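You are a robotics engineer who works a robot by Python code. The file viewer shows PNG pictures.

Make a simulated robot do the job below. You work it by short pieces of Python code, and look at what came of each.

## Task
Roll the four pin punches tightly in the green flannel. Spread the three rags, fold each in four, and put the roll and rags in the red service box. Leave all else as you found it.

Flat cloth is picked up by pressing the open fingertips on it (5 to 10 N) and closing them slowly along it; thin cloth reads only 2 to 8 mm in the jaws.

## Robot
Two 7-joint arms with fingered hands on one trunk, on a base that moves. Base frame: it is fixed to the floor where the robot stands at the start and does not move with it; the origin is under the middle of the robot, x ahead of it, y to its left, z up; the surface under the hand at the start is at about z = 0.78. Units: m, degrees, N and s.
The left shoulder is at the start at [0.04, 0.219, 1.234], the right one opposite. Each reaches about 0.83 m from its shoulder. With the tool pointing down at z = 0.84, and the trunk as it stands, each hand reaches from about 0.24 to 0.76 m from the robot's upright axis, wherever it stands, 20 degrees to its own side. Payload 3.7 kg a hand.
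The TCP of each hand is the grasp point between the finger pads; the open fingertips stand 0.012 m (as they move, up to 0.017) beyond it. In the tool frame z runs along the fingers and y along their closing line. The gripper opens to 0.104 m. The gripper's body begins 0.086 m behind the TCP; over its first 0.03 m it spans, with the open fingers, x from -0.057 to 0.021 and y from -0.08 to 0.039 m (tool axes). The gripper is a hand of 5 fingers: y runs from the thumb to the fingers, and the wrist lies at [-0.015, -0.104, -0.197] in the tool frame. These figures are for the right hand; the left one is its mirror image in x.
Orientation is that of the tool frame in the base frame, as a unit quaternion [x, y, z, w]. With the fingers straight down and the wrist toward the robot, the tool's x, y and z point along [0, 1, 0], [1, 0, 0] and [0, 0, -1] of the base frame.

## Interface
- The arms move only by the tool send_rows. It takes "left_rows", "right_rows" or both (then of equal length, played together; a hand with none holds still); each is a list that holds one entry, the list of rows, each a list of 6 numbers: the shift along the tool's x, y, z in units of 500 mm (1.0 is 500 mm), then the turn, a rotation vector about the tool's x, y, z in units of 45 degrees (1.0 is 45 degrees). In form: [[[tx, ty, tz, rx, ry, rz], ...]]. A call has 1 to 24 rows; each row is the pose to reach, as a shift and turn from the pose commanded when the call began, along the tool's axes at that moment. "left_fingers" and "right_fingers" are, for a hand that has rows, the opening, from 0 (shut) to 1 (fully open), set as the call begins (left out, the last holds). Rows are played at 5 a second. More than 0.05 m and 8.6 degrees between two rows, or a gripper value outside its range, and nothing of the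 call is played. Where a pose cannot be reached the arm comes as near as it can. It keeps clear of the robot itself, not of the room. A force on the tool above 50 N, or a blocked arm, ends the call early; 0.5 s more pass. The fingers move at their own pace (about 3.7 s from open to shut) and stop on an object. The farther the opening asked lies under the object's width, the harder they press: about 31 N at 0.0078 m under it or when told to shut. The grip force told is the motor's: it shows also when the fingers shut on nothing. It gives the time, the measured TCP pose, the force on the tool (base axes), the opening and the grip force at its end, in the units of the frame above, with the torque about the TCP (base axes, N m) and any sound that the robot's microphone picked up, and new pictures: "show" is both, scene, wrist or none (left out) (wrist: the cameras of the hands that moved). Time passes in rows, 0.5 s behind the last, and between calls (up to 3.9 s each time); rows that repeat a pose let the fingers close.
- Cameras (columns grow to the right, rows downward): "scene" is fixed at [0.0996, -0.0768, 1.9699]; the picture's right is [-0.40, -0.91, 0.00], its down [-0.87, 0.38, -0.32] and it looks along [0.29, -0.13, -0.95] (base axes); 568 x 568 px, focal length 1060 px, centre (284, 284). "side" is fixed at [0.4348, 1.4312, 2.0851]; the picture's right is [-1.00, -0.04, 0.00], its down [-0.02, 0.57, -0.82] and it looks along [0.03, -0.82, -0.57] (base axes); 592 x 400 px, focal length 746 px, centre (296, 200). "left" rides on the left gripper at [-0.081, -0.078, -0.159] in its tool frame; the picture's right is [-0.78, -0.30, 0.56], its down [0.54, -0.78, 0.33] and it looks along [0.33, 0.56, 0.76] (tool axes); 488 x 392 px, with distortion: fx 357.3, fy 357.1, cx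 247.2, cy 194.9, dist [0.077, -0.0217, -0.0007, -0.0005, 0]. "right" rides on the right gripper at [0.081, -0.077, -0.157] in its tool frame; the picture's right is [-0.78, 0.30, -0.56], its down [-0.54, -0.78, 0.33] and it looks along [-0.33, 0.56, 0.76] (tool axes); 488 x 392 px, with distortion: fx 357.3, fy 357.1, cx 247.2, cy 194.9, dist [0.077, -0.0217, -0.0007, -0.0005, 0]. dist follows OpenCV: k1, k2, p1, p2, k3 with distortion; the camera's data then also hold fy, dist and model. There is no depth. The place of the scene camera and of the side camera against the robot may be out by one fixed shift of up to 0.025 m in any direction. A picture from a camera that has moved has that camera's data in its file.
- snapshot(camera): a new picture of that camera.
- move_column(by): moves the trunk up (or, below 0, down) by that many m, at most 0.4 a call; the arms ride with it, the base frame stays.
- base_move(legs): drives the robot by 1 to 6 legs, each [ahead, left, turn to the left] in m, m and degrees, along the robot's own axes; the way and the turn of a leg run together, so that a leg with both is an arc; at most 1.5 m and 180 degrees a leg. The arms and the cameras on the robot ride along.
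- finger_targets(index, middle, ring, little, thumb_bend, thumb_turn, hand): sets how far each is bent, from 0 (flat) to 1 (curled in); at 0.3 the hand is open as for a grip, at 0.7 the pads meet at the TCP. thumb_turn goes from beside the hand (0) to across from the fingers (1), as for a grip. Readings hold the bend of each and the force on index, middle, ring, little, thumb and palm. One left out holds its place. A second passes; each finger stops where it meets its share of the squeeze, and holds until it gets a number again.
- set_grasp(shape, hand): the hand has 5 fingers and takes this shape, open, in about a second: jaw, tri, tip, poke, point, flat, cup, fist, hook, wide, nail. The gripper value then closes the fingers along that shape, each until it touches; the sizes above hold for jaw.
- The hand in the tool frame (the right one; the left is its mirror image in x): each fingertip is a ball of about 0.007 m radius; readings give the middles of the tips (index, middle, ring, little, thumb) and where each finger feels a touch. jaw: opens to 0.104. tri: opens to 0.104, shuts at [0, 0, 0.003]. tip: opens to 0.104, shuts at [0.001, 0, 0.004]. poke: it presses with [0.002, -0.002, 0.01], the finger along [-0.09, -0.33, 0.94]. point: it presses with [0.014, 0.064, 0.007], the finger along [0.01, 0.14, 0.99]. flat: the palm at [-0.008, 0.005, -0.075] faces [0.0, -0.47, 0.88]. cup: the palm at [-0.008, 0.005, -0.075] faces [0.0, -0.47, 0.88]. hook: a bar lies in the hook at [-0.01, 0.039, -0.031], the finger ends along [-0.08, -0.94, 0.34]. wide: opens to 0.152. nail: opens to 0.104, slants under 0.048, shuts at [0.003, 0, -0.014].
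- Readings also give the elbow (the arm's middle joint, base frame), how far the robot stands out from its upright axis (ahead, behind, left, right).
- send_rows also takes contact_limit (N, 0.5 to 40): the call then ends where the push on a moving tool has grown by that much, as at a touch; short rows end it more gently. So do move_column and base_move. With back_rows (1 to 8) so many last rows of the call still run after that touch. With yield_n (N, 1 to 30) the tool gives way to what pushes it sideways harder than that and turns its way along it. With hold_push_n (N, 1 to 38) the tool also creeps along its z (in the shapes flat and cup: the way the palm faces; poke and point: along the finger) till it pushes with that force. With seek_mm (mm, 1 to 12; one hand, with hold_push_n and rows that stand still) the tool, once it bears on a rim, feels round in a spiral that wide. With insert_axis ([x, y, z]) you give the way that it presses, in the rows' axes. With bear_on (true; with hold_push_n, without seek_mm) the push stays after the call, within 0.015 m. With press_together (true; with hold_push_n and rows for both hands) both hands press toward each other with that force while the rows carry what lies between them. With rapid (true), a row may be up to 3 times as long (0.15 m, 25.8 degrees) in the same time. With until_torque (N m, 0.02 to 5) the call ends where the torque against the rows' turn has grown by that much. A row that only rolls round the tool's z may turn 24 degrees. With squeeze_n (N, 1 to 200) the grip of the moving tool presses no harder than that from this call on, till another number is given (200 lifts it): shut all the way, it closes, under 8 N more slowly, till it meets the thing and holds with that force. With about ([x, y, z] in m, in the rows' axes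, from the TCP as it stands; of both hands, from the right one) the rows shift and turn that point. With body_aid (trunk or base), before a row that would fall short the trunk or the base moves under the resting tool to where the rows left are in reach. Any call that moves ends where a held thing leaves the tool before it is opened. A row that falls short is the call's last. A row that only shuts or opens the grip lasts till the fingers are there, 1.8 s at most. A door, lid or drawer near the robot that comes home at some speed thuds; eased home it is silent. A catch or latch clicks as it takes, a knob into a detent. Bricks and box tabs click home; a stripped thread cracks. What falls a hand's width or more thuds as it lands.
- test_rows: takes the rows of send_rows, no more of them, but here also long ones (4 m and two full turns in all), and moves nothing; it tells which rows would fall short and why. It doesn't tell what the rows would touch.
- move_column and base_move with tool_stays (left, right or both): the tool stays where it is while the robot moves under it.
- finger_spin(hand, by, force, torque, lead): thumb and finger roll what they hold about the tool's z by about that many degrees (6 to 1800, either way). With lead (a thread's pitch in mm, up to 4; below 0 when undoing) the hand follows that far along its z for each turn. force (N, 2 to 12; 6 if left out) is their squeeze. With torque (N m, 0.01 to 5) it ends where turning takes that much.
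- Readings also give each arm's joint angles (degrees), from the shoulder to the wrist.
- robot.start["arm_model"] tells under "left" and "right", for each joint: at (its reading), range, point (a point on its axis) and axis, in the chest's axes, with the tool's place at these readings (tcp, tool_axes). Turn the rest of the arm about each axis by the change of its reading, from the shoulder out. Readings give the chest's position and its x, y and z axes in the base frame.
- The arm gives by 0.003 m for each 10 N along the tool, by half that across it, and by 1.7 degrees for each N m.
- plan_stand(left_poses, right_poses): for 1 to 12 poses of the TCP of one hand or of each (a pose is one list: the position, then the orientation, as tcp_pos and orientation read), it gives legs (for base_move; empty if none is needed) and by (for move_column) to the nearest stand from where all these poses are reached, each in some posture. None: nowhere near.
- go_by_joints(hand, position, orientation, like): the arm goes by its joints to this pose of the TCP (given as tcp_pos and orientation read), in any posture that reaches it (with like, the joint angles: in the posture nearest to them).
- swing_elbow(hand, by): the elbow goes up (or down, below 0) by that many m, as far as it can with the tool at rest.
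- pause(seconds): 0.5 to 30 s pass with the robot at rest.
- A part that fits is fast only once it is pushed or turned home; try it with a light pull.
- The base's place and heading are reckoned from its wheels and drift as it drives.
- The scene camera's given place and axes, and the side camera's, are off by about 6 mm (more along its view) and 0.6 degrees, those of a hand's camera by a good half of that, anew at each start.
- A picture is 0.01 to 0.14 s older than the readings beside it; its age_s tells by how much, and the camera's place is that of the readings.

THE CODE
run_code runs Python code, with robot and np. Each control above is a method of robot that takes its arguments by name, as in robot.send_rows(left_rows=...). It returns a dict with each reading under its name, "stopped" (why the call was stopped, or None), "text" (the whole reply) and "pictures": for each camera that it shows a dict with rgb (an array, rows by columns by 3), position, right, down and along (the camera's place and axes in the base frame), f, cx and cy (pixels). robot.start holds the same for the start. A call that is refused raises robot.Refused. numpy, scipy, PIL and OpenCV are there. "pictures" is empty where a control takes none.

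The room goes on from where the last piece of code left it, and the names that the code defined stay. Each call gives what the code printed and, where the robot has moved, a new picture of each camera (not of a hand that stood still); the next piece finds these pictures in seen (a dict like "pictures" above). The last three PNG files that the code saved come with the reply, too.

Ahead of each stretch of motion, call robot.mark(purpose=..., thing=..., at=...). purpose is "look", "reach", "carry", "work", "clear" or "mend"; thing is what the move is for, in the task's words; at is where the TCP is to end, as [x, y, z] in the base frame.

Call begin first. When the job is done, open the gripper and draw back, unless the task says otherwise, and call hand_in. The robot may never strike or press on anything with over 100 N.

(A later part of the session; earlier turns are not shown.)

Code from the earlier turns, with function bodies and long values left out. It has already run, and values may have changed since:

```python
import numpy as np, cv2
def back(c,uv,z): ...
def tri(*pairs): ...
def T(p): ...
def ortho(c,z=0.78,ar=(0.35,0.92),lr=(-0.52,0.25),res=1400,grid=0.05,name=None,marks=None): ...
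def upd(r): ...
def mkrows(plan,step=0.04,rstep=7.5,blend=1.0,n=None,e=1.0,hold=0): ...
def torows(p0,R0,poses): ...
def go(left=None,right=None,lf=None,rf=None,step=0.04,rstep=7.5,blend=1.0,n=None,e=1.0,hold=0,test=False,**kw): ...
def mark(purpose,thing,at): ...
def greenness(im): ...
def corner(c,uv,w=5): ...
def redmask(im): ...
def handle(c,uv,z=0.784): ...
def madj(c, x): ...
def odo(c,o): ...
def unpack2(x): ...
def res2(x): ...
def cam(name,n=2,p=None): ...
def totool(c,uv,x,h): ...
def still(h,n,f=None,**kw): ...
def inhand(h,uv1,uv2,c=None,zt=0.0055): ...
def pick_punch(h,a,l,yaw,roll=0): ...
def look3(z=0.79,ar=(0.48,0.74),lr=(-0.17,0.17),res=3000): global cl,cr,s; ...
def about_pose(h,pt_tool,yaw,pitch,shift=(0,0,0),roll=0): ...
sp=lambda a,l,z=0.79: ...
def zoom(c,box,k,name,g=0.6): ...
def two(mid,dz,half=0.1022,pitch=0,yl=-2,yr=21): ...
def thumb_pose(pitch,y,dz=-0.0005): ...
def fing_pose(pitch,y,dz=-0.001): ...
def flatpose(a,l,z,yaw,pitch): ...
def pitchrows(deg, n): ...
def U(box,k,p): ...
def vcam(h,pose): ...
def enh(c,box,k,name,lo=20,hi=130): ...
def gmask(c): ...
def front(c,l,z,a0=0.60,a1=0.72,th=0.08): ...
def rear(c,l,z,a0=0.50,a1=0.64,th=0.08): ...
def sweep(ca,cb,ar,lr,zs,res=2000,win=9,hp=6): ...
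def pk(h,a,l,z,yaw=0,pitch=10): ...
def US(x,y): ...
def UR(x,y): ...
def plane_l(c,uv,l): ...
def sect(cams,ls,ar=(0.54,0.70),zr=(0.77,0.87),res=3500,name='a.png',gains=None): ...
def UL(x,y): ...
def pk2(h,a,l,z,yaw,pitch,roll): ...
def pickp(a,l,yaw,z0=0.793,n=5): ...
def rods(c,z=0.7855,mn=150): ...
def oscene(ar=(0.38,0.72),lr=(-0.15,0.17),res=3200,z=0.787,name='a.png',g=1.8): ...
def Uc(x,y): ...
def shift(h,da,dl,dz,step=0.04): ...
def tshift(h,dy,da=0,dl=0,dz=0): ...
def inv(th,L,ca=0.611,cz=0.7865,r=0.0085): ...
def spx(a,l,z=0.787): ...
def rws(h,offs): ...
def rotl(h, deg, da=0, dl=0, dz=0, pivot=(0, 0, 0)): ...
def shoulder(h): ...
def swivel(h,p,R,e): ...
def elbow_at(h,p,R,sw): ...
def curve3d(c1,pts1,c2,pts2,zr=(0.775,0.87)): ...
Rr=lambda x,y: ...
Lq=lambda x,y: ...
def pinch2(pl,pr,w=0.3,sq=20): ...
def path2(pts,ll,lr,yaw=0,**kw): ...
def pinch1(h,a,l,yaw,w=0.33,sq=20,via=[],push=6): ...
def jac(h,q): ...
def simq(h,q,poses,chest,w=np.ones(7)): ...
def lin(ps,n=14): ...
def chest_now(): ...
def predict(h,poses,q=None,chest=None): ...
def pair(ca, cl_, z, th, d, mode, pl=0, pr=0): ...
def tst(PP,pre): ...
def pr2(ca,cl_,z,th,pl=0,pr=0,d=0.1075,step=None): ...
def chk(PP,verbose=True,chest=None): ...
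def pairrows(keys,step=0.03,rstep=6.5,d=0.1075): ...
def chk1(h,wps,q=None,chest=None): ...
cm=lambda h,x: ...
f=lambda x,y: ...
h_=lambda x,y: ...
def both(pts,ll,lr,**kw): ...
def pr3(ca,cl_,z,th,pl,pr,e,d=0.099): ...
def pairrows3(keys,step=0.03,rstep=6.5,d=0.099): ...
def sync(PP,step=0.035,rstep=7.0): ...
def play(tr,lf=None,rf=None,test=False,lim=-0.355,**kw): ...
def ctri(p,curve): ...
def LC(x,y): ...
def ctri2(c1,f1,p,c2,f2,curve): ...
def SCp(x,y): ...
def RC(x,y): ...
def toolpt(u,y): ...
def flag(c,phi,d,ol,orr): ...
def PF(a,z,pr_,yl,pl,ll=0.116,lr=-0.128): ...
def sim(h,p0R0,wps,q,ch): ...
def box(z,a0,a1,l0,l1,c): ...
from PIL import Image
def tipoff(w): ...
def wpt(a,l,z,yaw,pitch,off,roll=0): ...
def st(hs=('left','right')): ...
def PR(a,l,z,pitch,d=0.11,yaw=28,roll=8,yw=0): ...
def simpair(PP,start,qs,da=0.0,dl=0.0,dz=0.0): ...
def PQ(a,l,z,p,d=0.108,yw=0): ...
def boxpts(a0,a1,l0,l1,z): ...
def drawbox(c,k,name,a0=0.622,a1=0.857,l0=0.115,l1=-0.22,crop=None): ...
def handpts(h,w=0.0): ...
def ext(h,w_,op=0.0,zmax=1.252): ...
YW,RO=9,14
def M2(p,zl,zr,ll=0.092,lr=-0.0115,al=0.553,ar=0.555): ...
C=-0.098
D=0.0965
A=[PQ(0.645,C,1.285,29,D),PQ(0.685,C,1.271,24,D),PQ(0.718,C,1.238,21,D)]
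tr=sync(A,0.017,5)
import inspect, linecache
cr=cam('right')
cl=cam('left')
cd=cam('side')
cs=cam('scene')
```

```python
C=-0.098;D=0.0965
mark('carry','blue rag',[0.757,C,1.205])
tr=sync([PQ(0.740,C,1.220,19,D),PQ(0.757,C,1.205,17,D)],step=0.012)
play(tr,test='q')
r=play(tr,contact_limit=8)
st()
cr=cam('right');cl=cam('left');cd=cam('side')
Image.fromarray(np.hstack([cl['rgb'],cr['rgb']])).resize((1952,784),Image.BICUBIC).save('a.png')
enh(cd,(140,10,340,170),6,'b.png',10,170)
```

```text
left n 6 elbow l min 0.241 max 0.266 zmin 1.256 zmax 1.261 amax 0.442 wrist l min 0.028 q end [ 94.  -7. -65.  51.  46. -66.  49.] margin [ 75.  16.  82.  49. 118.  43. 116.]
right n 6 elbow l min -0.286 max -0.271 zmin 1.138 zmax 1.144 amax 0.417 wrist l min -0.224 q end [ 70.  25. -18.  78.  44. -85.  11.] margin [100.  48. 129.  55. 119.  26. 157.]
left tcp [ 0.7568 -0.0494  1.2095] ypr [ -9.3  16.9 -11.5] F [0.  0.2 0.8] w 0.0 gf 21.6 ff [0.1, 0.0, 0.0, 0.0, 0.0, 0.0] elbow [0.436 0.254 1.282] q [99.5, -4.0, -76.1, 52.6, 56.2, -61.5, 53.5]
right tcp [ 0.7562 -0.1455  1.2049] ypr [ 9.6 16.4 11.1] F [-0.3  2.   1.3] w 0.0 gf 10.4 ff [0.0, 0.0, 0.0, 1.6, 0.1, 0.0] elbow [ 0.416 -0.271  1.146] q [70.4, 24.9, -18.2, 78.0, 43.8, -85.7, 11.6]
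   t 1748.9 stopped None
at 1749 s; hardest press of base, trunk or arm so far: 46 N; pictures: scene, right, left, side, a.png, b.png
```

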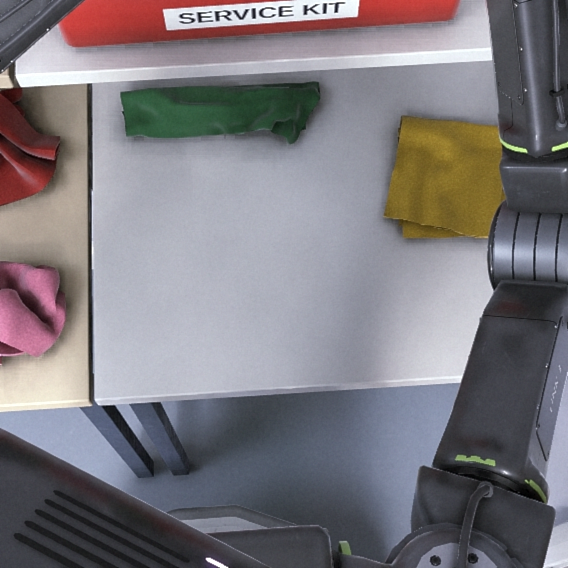

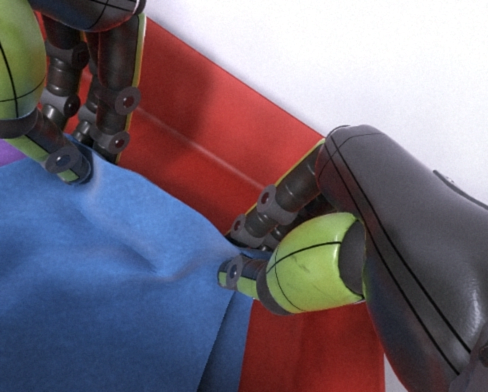

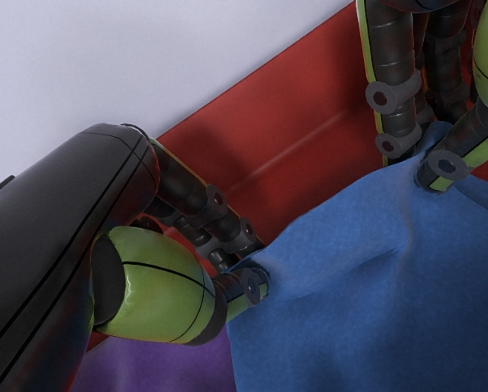

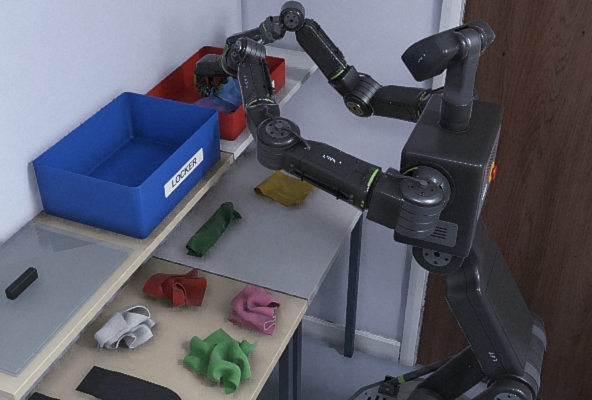

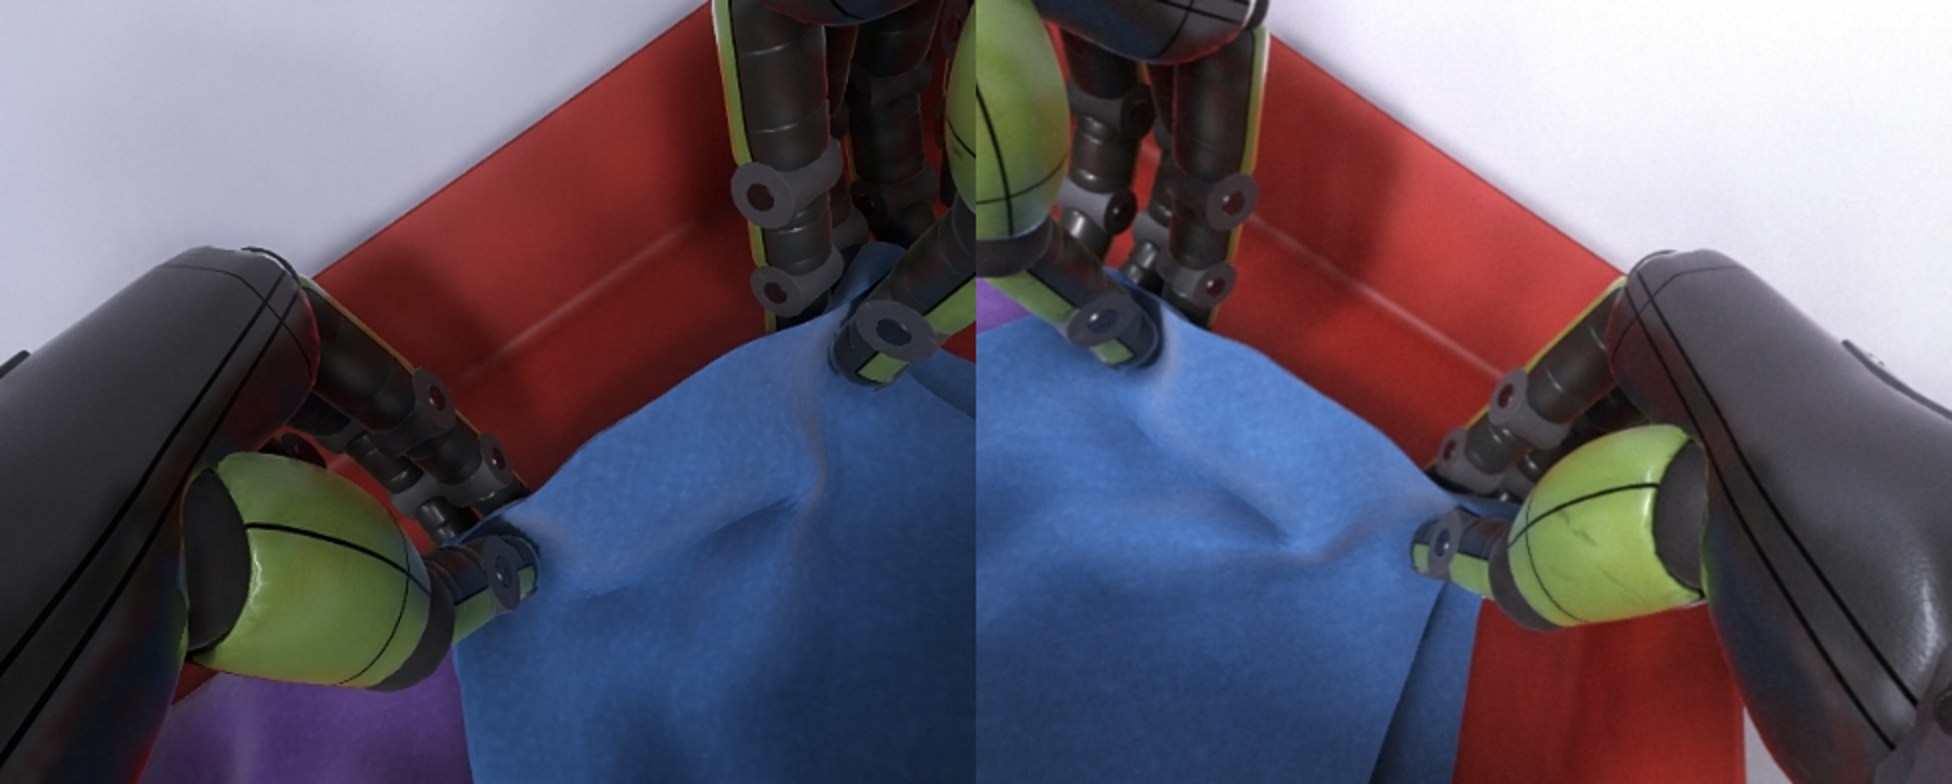

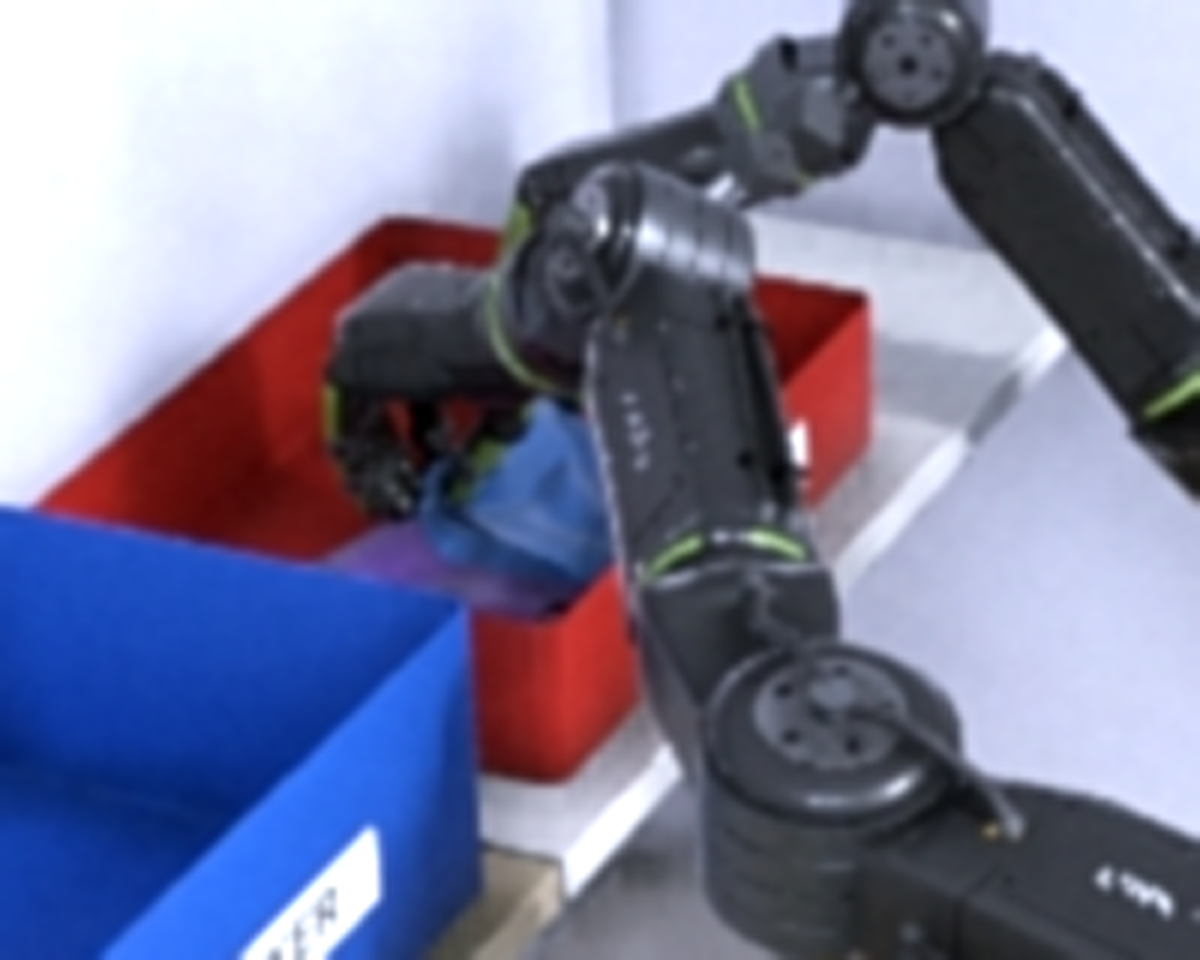

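```python
C=-0.094
mark('clear','blue rag',[0.70,-0.095,1.305])
tr=sync([PQ(0.762,C,1.206,17,D)],step=0.003)
print(len(tr['left']))
tr={h:t+[t[-1]]*max(0,5-len(t)) for h,t in tr.items()}
r=play(tr,0.24,0.24)
st()
tr=sync([PQ(0.768,C,1.228,19,0.10),PQ(0.755,C,1.268,18,0.105),PQ(0.70,-0.095,1.305,13,0.11)],step=0.02)
play(tr,test='q')
r=play(tr)
st()
cr=cam('right');cl=cam('left');cd=cam('side')
ortho(cr,1.18,(0.60,0.86),(-0.22,0.12),3000,0.02,'a.png')
ortho(cl,1.18,(0.60,0.86),(-0.22,0.12),3000,0.02,'b.png')
enh(cd,(140,10,340,170),6,'c.png',10,170)
```

```text
4
left tcp [ 0.7623 -0.0456  1.2086] ypr [ -9.3  16.7 -11.4] F [0.1 0.  0.3] w 0.0265 gf 0.1 ff [0.1, 0.0, 0.1, 0.1, 0.0, 0.0] elbow [0.433 0.256 1.298] q [102.8, -3.5, -83.3, 51.1, 63.1, -57.8, 54.3]
right tcp [ 0.7621 -0.1431  1.2059] ypr [ 9.5 16.7 11.1] F [0.3 0.4 0.6] w 0.0255 gf 0.0 ff [0.0, 0.0, 0.1, 0.0, 0.0, 0.0] elbow [ 0.418 -0.268  1.148] q [70.8, 24.3, -18.5, 76.7, 43.4, -84.7, 11.3]
   t 1750.5 stopped None
left n 8 elbow l min 0.248 max 0.262 zmin 1.300 zmax 1.354 amax 0.434 wrist l min 0.033 q end [113.  -2. -77.  54.  72. -71.  53.] margin [ 57.  18.  64.  45.  92.  44. 119.]
right n 8 elbow l min -0.272 max -0.265 zmin 1.152 zmax 1.212 amax 0.429 wrist l min -0.228 q end [  84.   25.  -18.   78.   47. -102.   16.] margin [ 86.  47. 129.  66. 117.  13. 156.]
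left tcp [ 0.7003 -0.0407  1.3075] ypr [ -9.4  12.8 -11.7] F [-0.3 -0.   0.6] w 0.0265 gf 0.1 ff [0.0, 0.0, 0.0, 0.0, 0.0, 0.0] elbow [0.407 0.266 1.372] q [117.1, -1.5, -84.9, 54.6, 79.0, -67.7, 54.1]
right tcp [ 0.7    -0.151   1.3045] ypr [ 8.6 13.3 12.3] F [0.1 0.7 0.5] w 0.0255 gf 0.2 ff [0.1, 0.1, 0.0, 0.0, 0.1, 0.0] elbow [ 0.425 -0.274  1.211] q [83.2, 25.3, -17.2, 79.0, 47.1, -102.0, 17.0]
   t 1752.6 stopped None
at 1753 s; hardest press of base, trunk or arm so far: 46 N; pictures: scene, right, left, side, a.png, b.png, c.png
```

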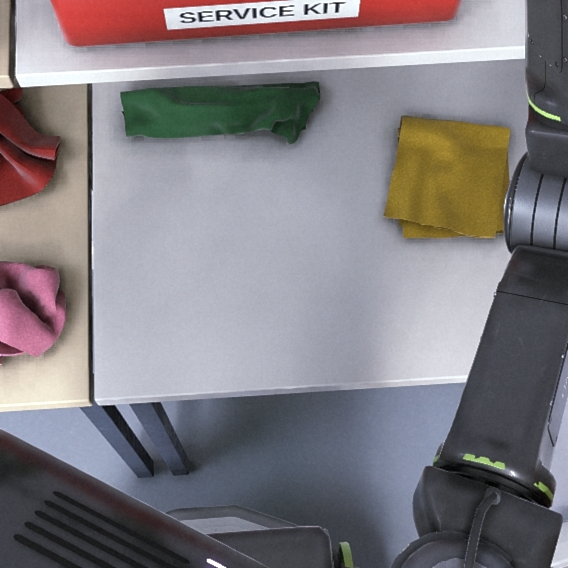

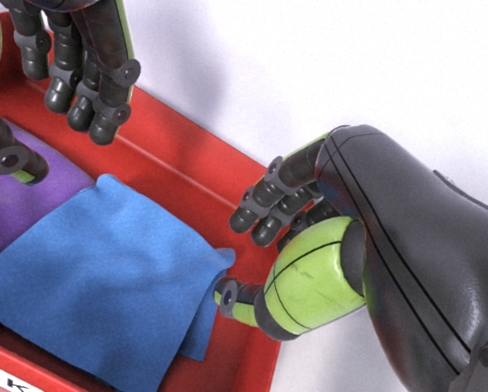

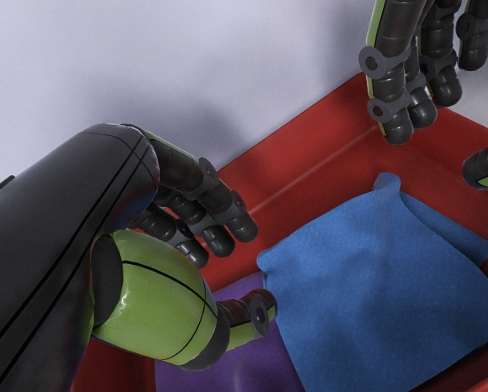

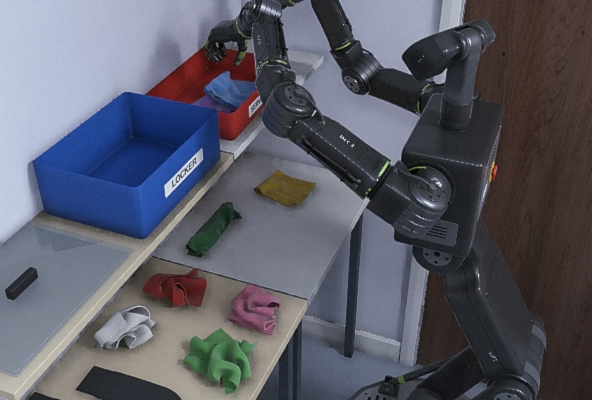

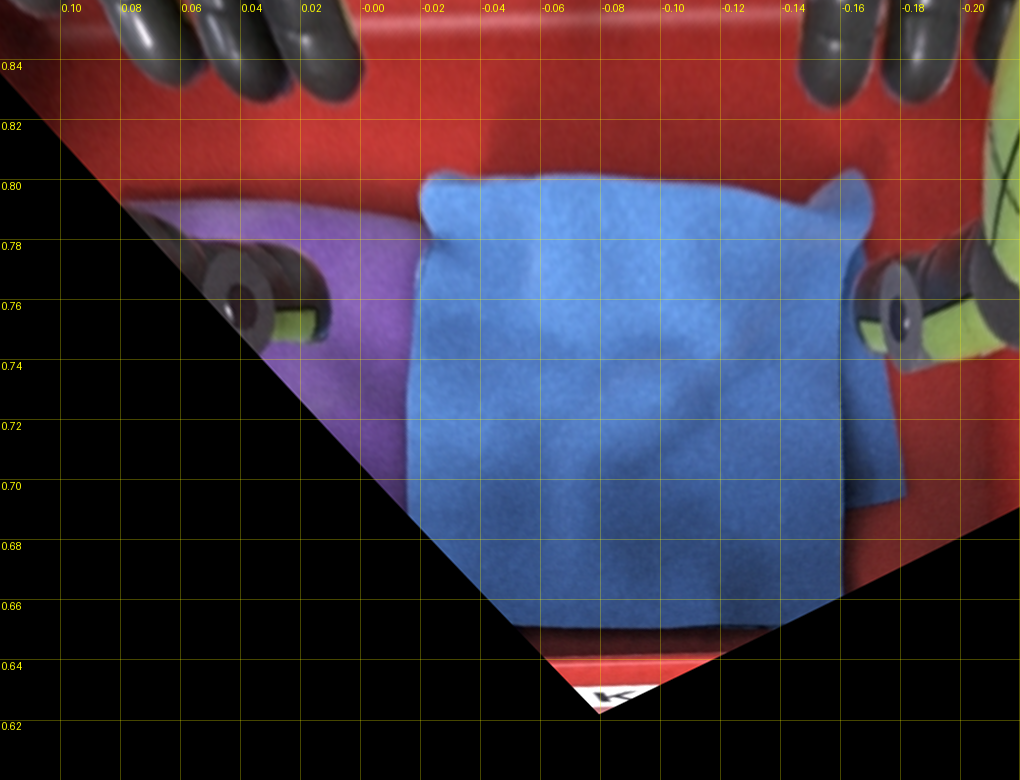

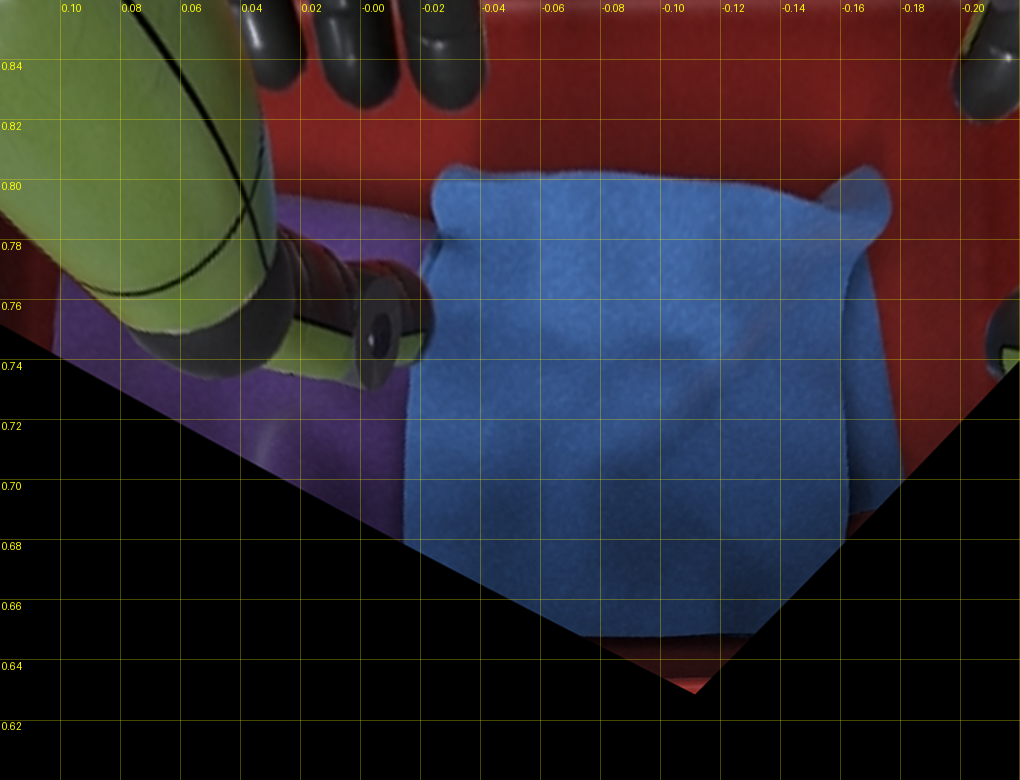

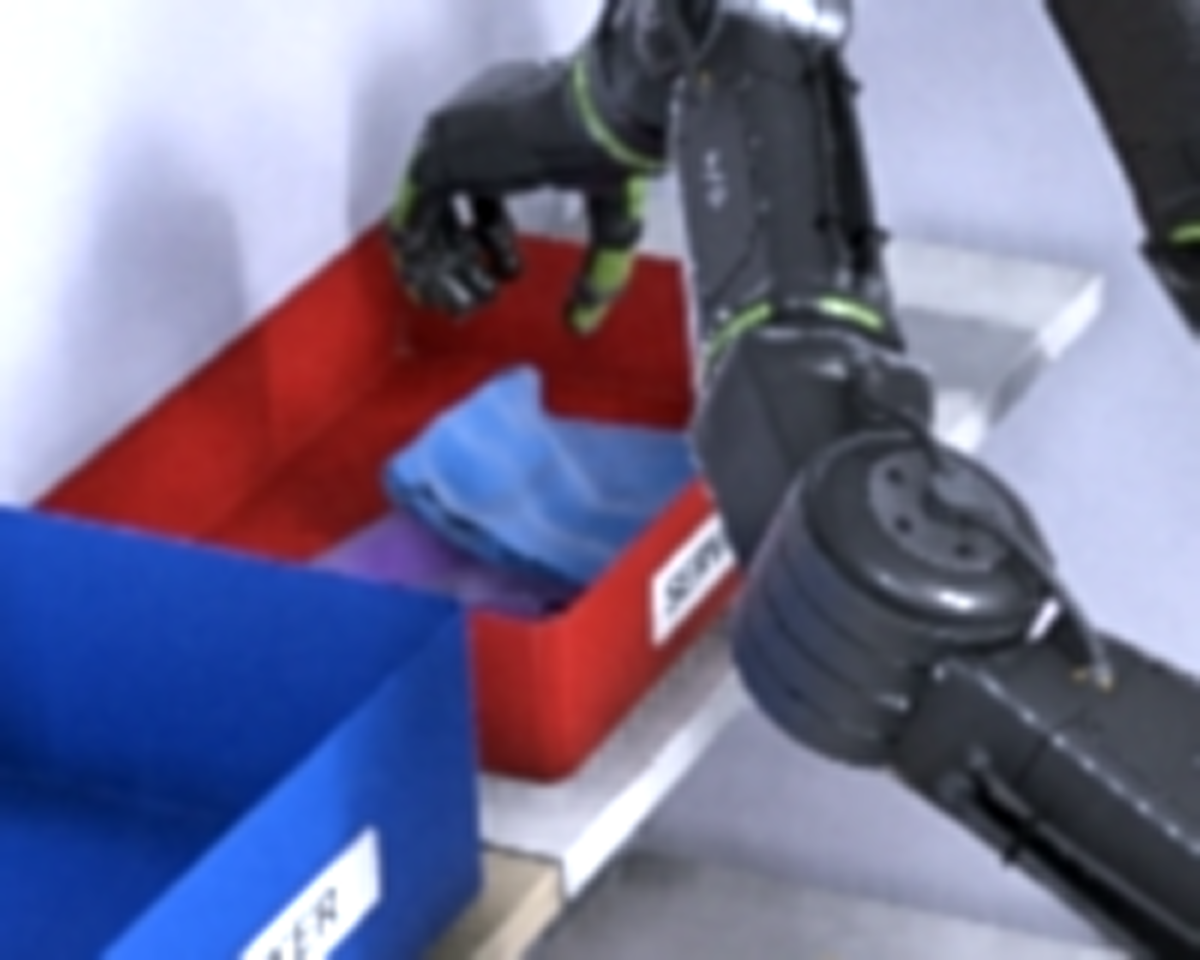

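```python
cr=cam('right',4);cl=cam('left',4)
enh(cr,(0,150,280,392),5,'a.png',10,230)
enh(cl,(200,150,488,392),5,'b.png',5,170)
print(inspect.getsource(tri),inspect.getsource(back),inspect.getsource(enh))
```

```text
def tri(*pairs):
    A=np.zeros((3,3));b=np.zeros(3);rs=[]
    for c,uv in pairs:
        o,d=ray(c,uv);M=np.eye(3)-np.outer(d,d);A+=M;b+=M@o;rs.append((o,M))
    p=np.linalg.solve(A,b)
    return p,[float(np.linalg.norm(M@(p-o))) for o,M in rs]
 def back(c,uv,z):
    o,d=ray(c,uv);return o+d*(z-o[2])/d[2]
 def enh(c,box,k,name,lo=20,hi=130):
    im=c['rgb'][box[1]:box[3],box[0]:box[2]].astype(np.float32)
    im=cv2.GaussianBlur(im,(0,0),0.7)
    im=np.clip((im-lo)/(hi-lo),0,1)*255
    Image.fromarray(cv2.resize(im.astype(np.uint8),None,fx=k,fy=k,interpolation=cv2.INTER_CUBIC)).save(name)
at 1753 s; hardest press of base, trunk or arm so far: 46 N; pictures: a.png, b.png
```

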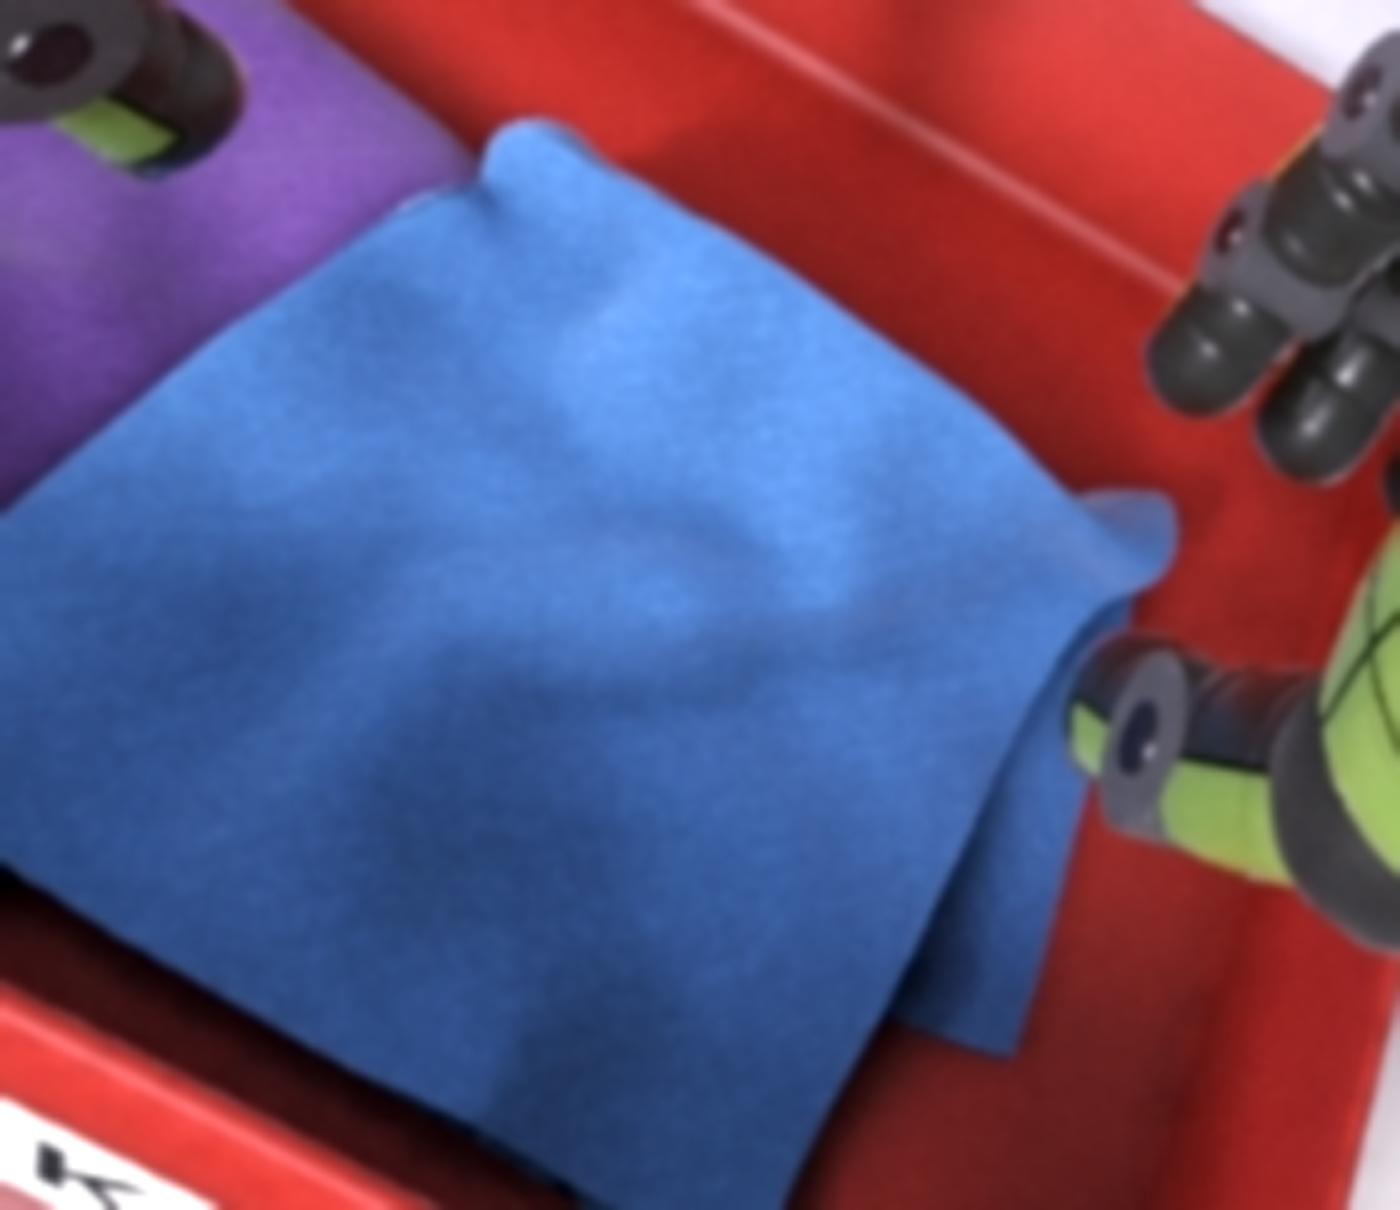

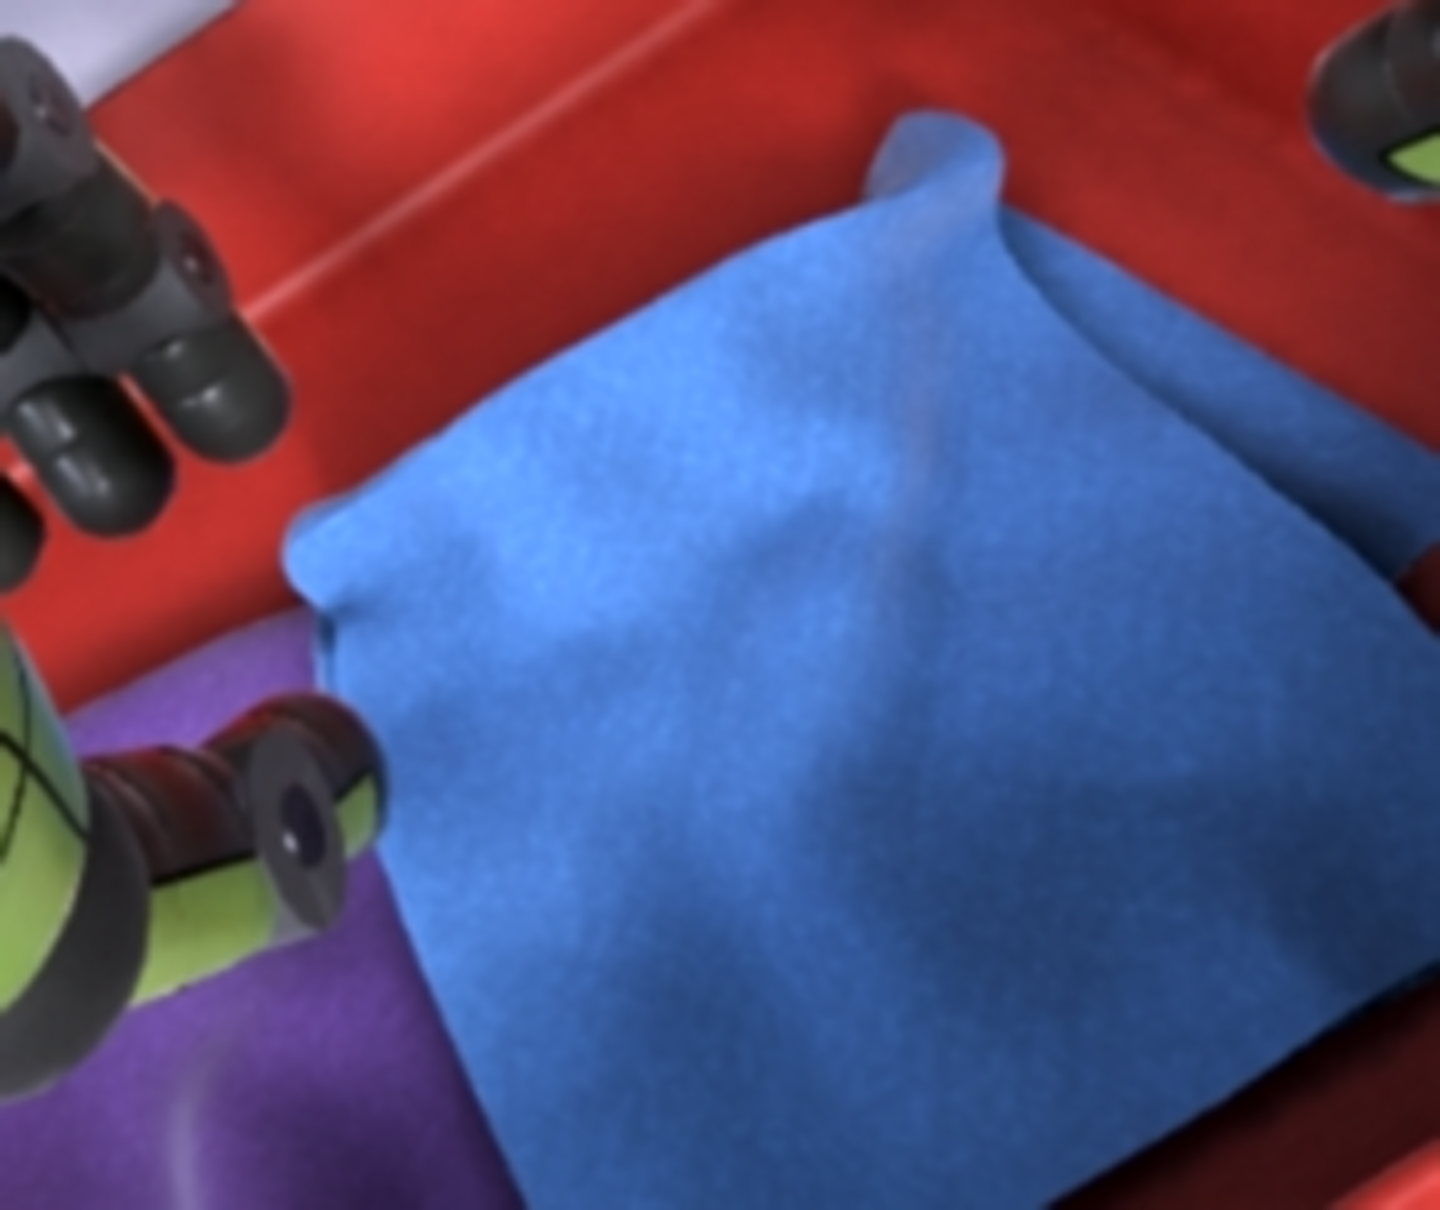

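```python
for nm,a,b in (('ear top',(1140/5,150+497/5),(200+935/5,150+114/5)),('left end',(520/5,150+125/5),(200+292/5,150+535/5)),('lower/top cross',(890/5,150+1020/5),(200+1395/5,150+578/5)),('left notch',(485/5,150+190/5),(200+325/5,150+608/5))):
    p,e=tri((cr,a),(cl,b));print(nm,T(p).round(3),np.round(e,4))
print(T(back(cr,(204,361),1.174)).round(3))
cd=cam('side',8)
for nm,uv in (('ear',(140+525/6,10+368/6)),('left end',(140+392/6,10+470/6))):
    for z in (1.19,1.2,1.21,1.22): print(nm,z,T(back(cd,uv,z)).round(3))
enh(cd,(190,60,270,120),16,'a.png',10,200)
ks=sorted([k for k in linecache.cache if k.startswith('code')],key=lambda s:int(s[4:]))
print(ks[-1])
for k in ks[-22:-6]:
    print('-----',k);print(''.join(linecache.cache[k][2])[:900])
```

```text
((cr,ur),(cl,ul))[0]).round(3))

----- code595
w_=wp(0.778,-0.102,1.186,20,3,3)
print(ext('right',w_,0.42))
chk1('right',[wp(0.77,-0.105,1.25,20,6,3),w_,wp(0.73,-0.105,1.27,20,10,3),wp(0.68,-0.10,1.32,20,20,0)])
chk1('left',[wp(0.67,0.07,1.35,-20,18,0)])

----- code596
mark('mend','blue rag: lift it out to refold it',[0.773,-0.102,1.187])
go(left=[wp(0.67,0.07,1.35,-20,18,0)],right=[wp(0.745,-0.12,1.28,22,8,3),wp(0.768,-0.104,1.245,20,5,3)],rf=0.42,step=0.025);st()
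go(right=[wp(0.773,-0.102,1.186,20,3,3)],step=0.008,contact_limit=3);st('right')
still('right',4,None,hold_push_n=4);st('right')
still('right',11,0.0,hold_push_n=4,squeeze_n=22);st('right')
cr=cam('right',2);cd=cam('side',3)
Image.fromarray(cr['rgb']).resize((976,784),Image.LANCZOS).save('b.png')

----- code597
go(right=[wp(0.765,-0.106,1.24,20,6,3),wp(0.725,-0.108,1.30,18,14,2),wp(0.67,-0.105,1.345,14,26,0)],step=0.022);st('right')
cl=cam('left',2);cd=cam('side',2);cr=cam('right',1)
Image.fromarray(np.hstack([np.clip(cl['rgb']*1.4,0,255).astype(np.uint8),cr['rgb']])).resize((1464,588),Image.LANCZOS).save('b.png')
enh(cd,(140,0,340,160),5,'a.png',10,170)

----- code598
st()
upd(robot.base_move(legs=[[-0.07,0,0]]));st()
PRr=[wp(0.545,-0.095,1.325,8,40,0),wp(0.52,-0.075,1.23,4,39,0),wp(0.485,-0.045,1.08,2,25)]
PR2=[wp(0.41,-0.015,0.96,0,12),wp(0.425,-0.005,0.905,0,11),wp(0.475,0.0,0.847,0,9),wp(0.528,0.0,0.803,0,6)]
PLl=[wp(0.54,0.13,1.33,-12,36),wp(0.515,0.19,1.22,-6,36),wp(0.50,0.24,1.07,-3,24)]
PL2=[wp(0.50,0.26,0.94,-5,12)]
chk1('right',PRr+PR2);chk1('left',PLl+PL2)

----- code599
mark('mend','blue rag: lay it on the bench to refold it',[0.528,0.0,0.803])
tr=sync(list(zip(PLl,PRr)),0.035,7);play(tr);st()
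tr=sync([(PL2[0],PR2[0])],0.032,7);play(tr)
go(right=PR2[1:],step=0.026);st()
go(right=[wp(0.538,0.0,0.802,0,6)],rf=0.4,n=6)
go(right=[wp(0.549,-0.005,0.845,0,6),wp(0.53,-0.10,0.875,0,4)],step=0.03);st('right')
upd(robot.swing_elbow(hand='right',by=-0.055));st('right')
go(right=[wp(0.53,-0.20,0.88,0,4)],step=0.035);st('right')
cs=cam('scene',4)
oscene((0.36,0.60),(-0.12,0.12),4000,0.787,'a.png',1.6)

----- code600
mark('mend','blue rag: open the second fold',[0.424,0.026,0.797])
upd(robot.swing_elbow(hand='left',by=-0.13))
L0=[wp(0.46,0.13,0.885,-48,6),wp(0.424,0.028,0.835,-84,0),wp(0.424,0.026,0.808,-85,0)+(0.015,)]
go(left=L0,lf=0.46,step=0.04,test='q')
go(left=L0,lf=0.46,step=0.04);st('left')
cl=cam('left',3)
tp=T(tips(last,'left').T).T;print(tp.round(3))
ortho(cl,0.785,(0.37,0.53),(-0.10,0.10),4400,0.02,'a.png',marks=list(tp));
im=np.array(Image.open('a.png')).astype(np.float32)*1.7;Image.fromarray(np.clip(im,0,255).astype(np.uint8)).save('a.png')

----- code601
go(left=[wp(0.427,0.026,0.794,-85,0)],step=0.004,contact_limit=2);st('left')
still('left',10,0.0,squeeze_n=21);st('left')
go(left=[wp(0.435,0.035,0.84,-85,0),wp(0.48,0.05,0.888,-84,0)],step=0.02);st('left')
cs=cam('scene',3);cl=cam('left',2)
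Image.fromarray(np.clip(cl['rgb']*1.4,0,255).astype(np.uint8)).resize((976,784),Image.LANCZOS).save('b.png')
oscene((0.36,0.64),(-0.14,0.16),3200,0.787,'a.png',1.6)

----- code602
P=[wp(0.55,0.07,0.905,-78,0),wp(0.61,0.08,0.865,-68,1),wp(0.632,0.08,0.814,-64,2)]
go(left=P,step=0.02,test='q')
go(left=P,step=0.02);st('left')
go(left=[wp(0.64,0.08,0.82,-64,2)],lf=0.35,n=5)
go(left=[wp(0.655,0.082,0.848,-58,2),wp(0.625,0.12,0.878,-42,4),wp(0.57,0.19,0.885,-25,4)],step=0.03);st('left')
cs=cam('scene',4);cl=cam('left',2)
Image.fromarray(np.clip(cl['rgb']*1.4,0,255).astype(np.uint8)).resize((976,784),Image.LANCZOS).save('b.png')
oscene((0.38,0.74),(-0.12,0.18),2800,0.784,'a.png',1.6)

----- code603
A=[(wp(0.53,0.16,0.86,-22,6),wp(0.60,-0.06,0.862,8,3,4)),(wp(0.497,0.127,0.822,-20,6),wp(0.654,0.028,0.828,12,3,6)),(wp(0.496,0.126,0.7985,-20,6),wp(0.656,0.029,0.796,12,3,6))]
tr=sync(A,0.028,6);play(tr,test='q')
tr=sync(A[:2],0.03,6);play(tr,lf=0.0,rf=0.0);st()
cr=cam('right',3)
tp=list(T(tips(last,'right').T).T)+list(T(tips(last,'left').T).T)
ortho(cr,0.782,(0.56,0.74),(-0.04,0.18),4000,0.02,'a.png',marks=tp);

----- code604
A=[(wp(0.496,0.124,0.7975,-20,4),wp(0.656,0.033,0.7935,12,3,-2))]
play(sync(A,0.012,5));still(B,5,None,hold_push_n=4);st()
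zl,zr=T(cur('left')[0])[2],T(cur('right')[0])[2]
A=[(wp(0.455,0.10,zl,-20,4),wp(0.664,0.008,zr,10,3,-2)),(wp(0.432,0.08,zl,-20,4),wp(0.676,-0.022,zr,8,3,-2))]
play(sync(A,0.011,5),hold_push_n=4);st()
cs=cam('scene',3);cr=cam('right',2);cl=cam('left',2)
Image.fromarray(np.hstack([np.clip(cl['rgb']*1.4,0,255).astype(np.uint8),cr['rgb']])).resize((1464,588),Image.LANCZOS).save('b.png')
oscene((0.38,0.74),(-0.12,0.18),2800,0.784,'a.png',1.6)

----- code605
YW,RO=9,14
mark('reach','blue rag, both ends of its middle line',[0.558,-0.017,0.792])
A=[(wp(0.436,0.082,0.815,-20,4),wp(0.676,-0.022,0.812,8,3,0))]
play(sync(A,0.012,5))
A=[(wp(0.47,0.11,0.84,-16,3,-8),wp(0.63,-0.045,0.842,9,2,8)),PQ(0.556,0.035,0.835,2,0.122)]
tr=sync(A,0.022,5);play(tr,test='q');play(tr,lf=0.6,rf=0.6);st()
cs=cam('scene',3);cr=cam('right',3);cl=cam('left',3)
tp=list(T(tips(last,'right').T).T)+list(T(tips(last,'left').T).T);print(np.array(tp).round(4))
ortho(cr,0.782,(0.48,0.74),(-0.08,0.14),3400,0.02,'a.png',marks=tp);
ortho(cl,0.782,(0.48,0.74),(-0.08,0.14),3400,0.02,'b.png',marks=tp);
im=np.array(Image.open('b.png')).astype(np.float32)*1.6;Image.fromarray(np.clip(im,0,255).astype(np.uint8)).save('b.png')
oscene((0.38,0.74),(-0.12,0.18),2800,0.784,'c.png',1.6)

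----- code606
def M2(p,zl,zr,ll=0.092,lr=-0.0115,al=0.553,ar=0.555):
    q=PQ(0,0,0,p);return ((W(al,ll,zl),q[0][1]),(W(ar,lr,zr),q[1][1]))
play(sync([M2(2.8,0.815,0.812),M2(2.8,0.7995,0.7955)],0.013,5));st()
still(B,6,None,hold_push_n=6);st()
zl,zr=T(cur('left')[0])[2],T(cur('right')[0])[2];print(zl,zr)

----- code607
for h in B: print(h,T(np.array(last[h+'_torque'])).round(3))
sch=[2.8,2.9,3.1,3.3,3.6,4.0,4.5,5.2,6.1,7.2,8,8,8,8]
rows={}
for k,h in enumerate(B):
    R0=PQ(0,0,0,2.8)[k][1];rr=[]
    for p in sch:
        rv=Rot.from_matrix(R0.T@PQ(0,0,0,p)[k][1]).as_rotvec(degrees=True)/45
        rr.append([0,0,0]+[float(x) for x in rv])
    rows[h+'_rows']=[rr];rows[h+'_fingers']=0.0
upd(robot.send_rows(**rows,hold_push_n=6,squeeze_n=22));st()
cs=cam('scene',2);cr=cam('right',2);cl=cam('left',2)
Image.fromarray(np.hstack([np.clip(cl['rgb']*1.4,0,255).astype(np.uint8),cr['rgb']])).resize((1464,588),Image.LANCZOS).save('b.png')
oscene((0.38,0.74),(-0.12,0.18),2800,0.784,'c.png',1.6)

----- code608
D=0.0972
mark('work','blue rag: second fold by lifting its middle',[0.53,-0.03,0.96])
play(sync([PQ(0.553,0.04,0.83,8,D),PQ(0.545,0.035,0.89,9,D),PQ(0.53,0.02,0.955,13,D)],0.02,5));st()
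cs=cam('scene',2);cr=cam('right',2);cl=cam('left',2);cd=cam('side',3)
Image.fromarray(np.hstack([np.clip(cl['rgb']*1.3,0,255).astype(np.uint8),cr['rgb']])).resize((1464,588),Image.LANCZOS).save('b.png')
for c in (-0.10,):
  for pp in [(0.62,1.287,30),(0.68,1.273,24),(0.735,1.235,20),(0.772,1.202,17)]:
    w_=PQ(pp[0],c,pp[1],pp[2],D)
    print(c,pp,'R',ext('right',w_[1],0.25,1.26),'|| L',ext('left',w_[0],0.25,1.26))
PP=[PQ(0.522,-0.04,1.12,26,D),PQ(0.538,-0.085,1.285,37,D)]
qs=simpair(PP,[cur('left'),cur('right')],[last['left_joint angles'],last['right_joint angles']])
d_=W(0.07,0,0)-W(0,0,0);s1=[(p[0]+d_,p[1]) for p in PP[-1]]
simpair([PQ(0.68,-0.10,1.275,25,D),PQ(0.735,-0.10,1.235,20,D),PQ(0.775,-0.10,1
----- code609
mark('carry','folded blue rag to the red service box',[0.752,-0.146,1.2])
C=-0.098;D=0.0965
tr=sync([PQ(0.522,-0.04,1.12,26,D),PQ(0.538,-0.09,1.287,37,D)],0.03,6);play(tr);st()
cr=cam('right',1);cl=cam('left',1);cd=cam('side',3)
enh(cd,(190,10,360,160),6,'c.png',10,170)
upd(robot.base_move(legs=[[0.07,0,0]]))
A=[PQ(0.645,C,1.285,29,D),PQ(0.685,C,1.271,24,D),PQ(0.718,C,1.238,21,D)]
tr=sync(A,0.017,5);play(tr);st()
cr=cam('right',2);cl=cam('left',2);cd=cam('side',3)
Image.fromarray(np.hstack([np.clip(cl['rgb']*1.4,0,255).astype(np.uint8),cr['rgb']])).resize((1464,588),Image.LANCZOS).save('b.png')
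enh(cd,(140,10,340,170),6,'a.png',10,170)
at 1753 s; hardest press of base, trunk or arm so far: 46 N; pictures: a.png
```

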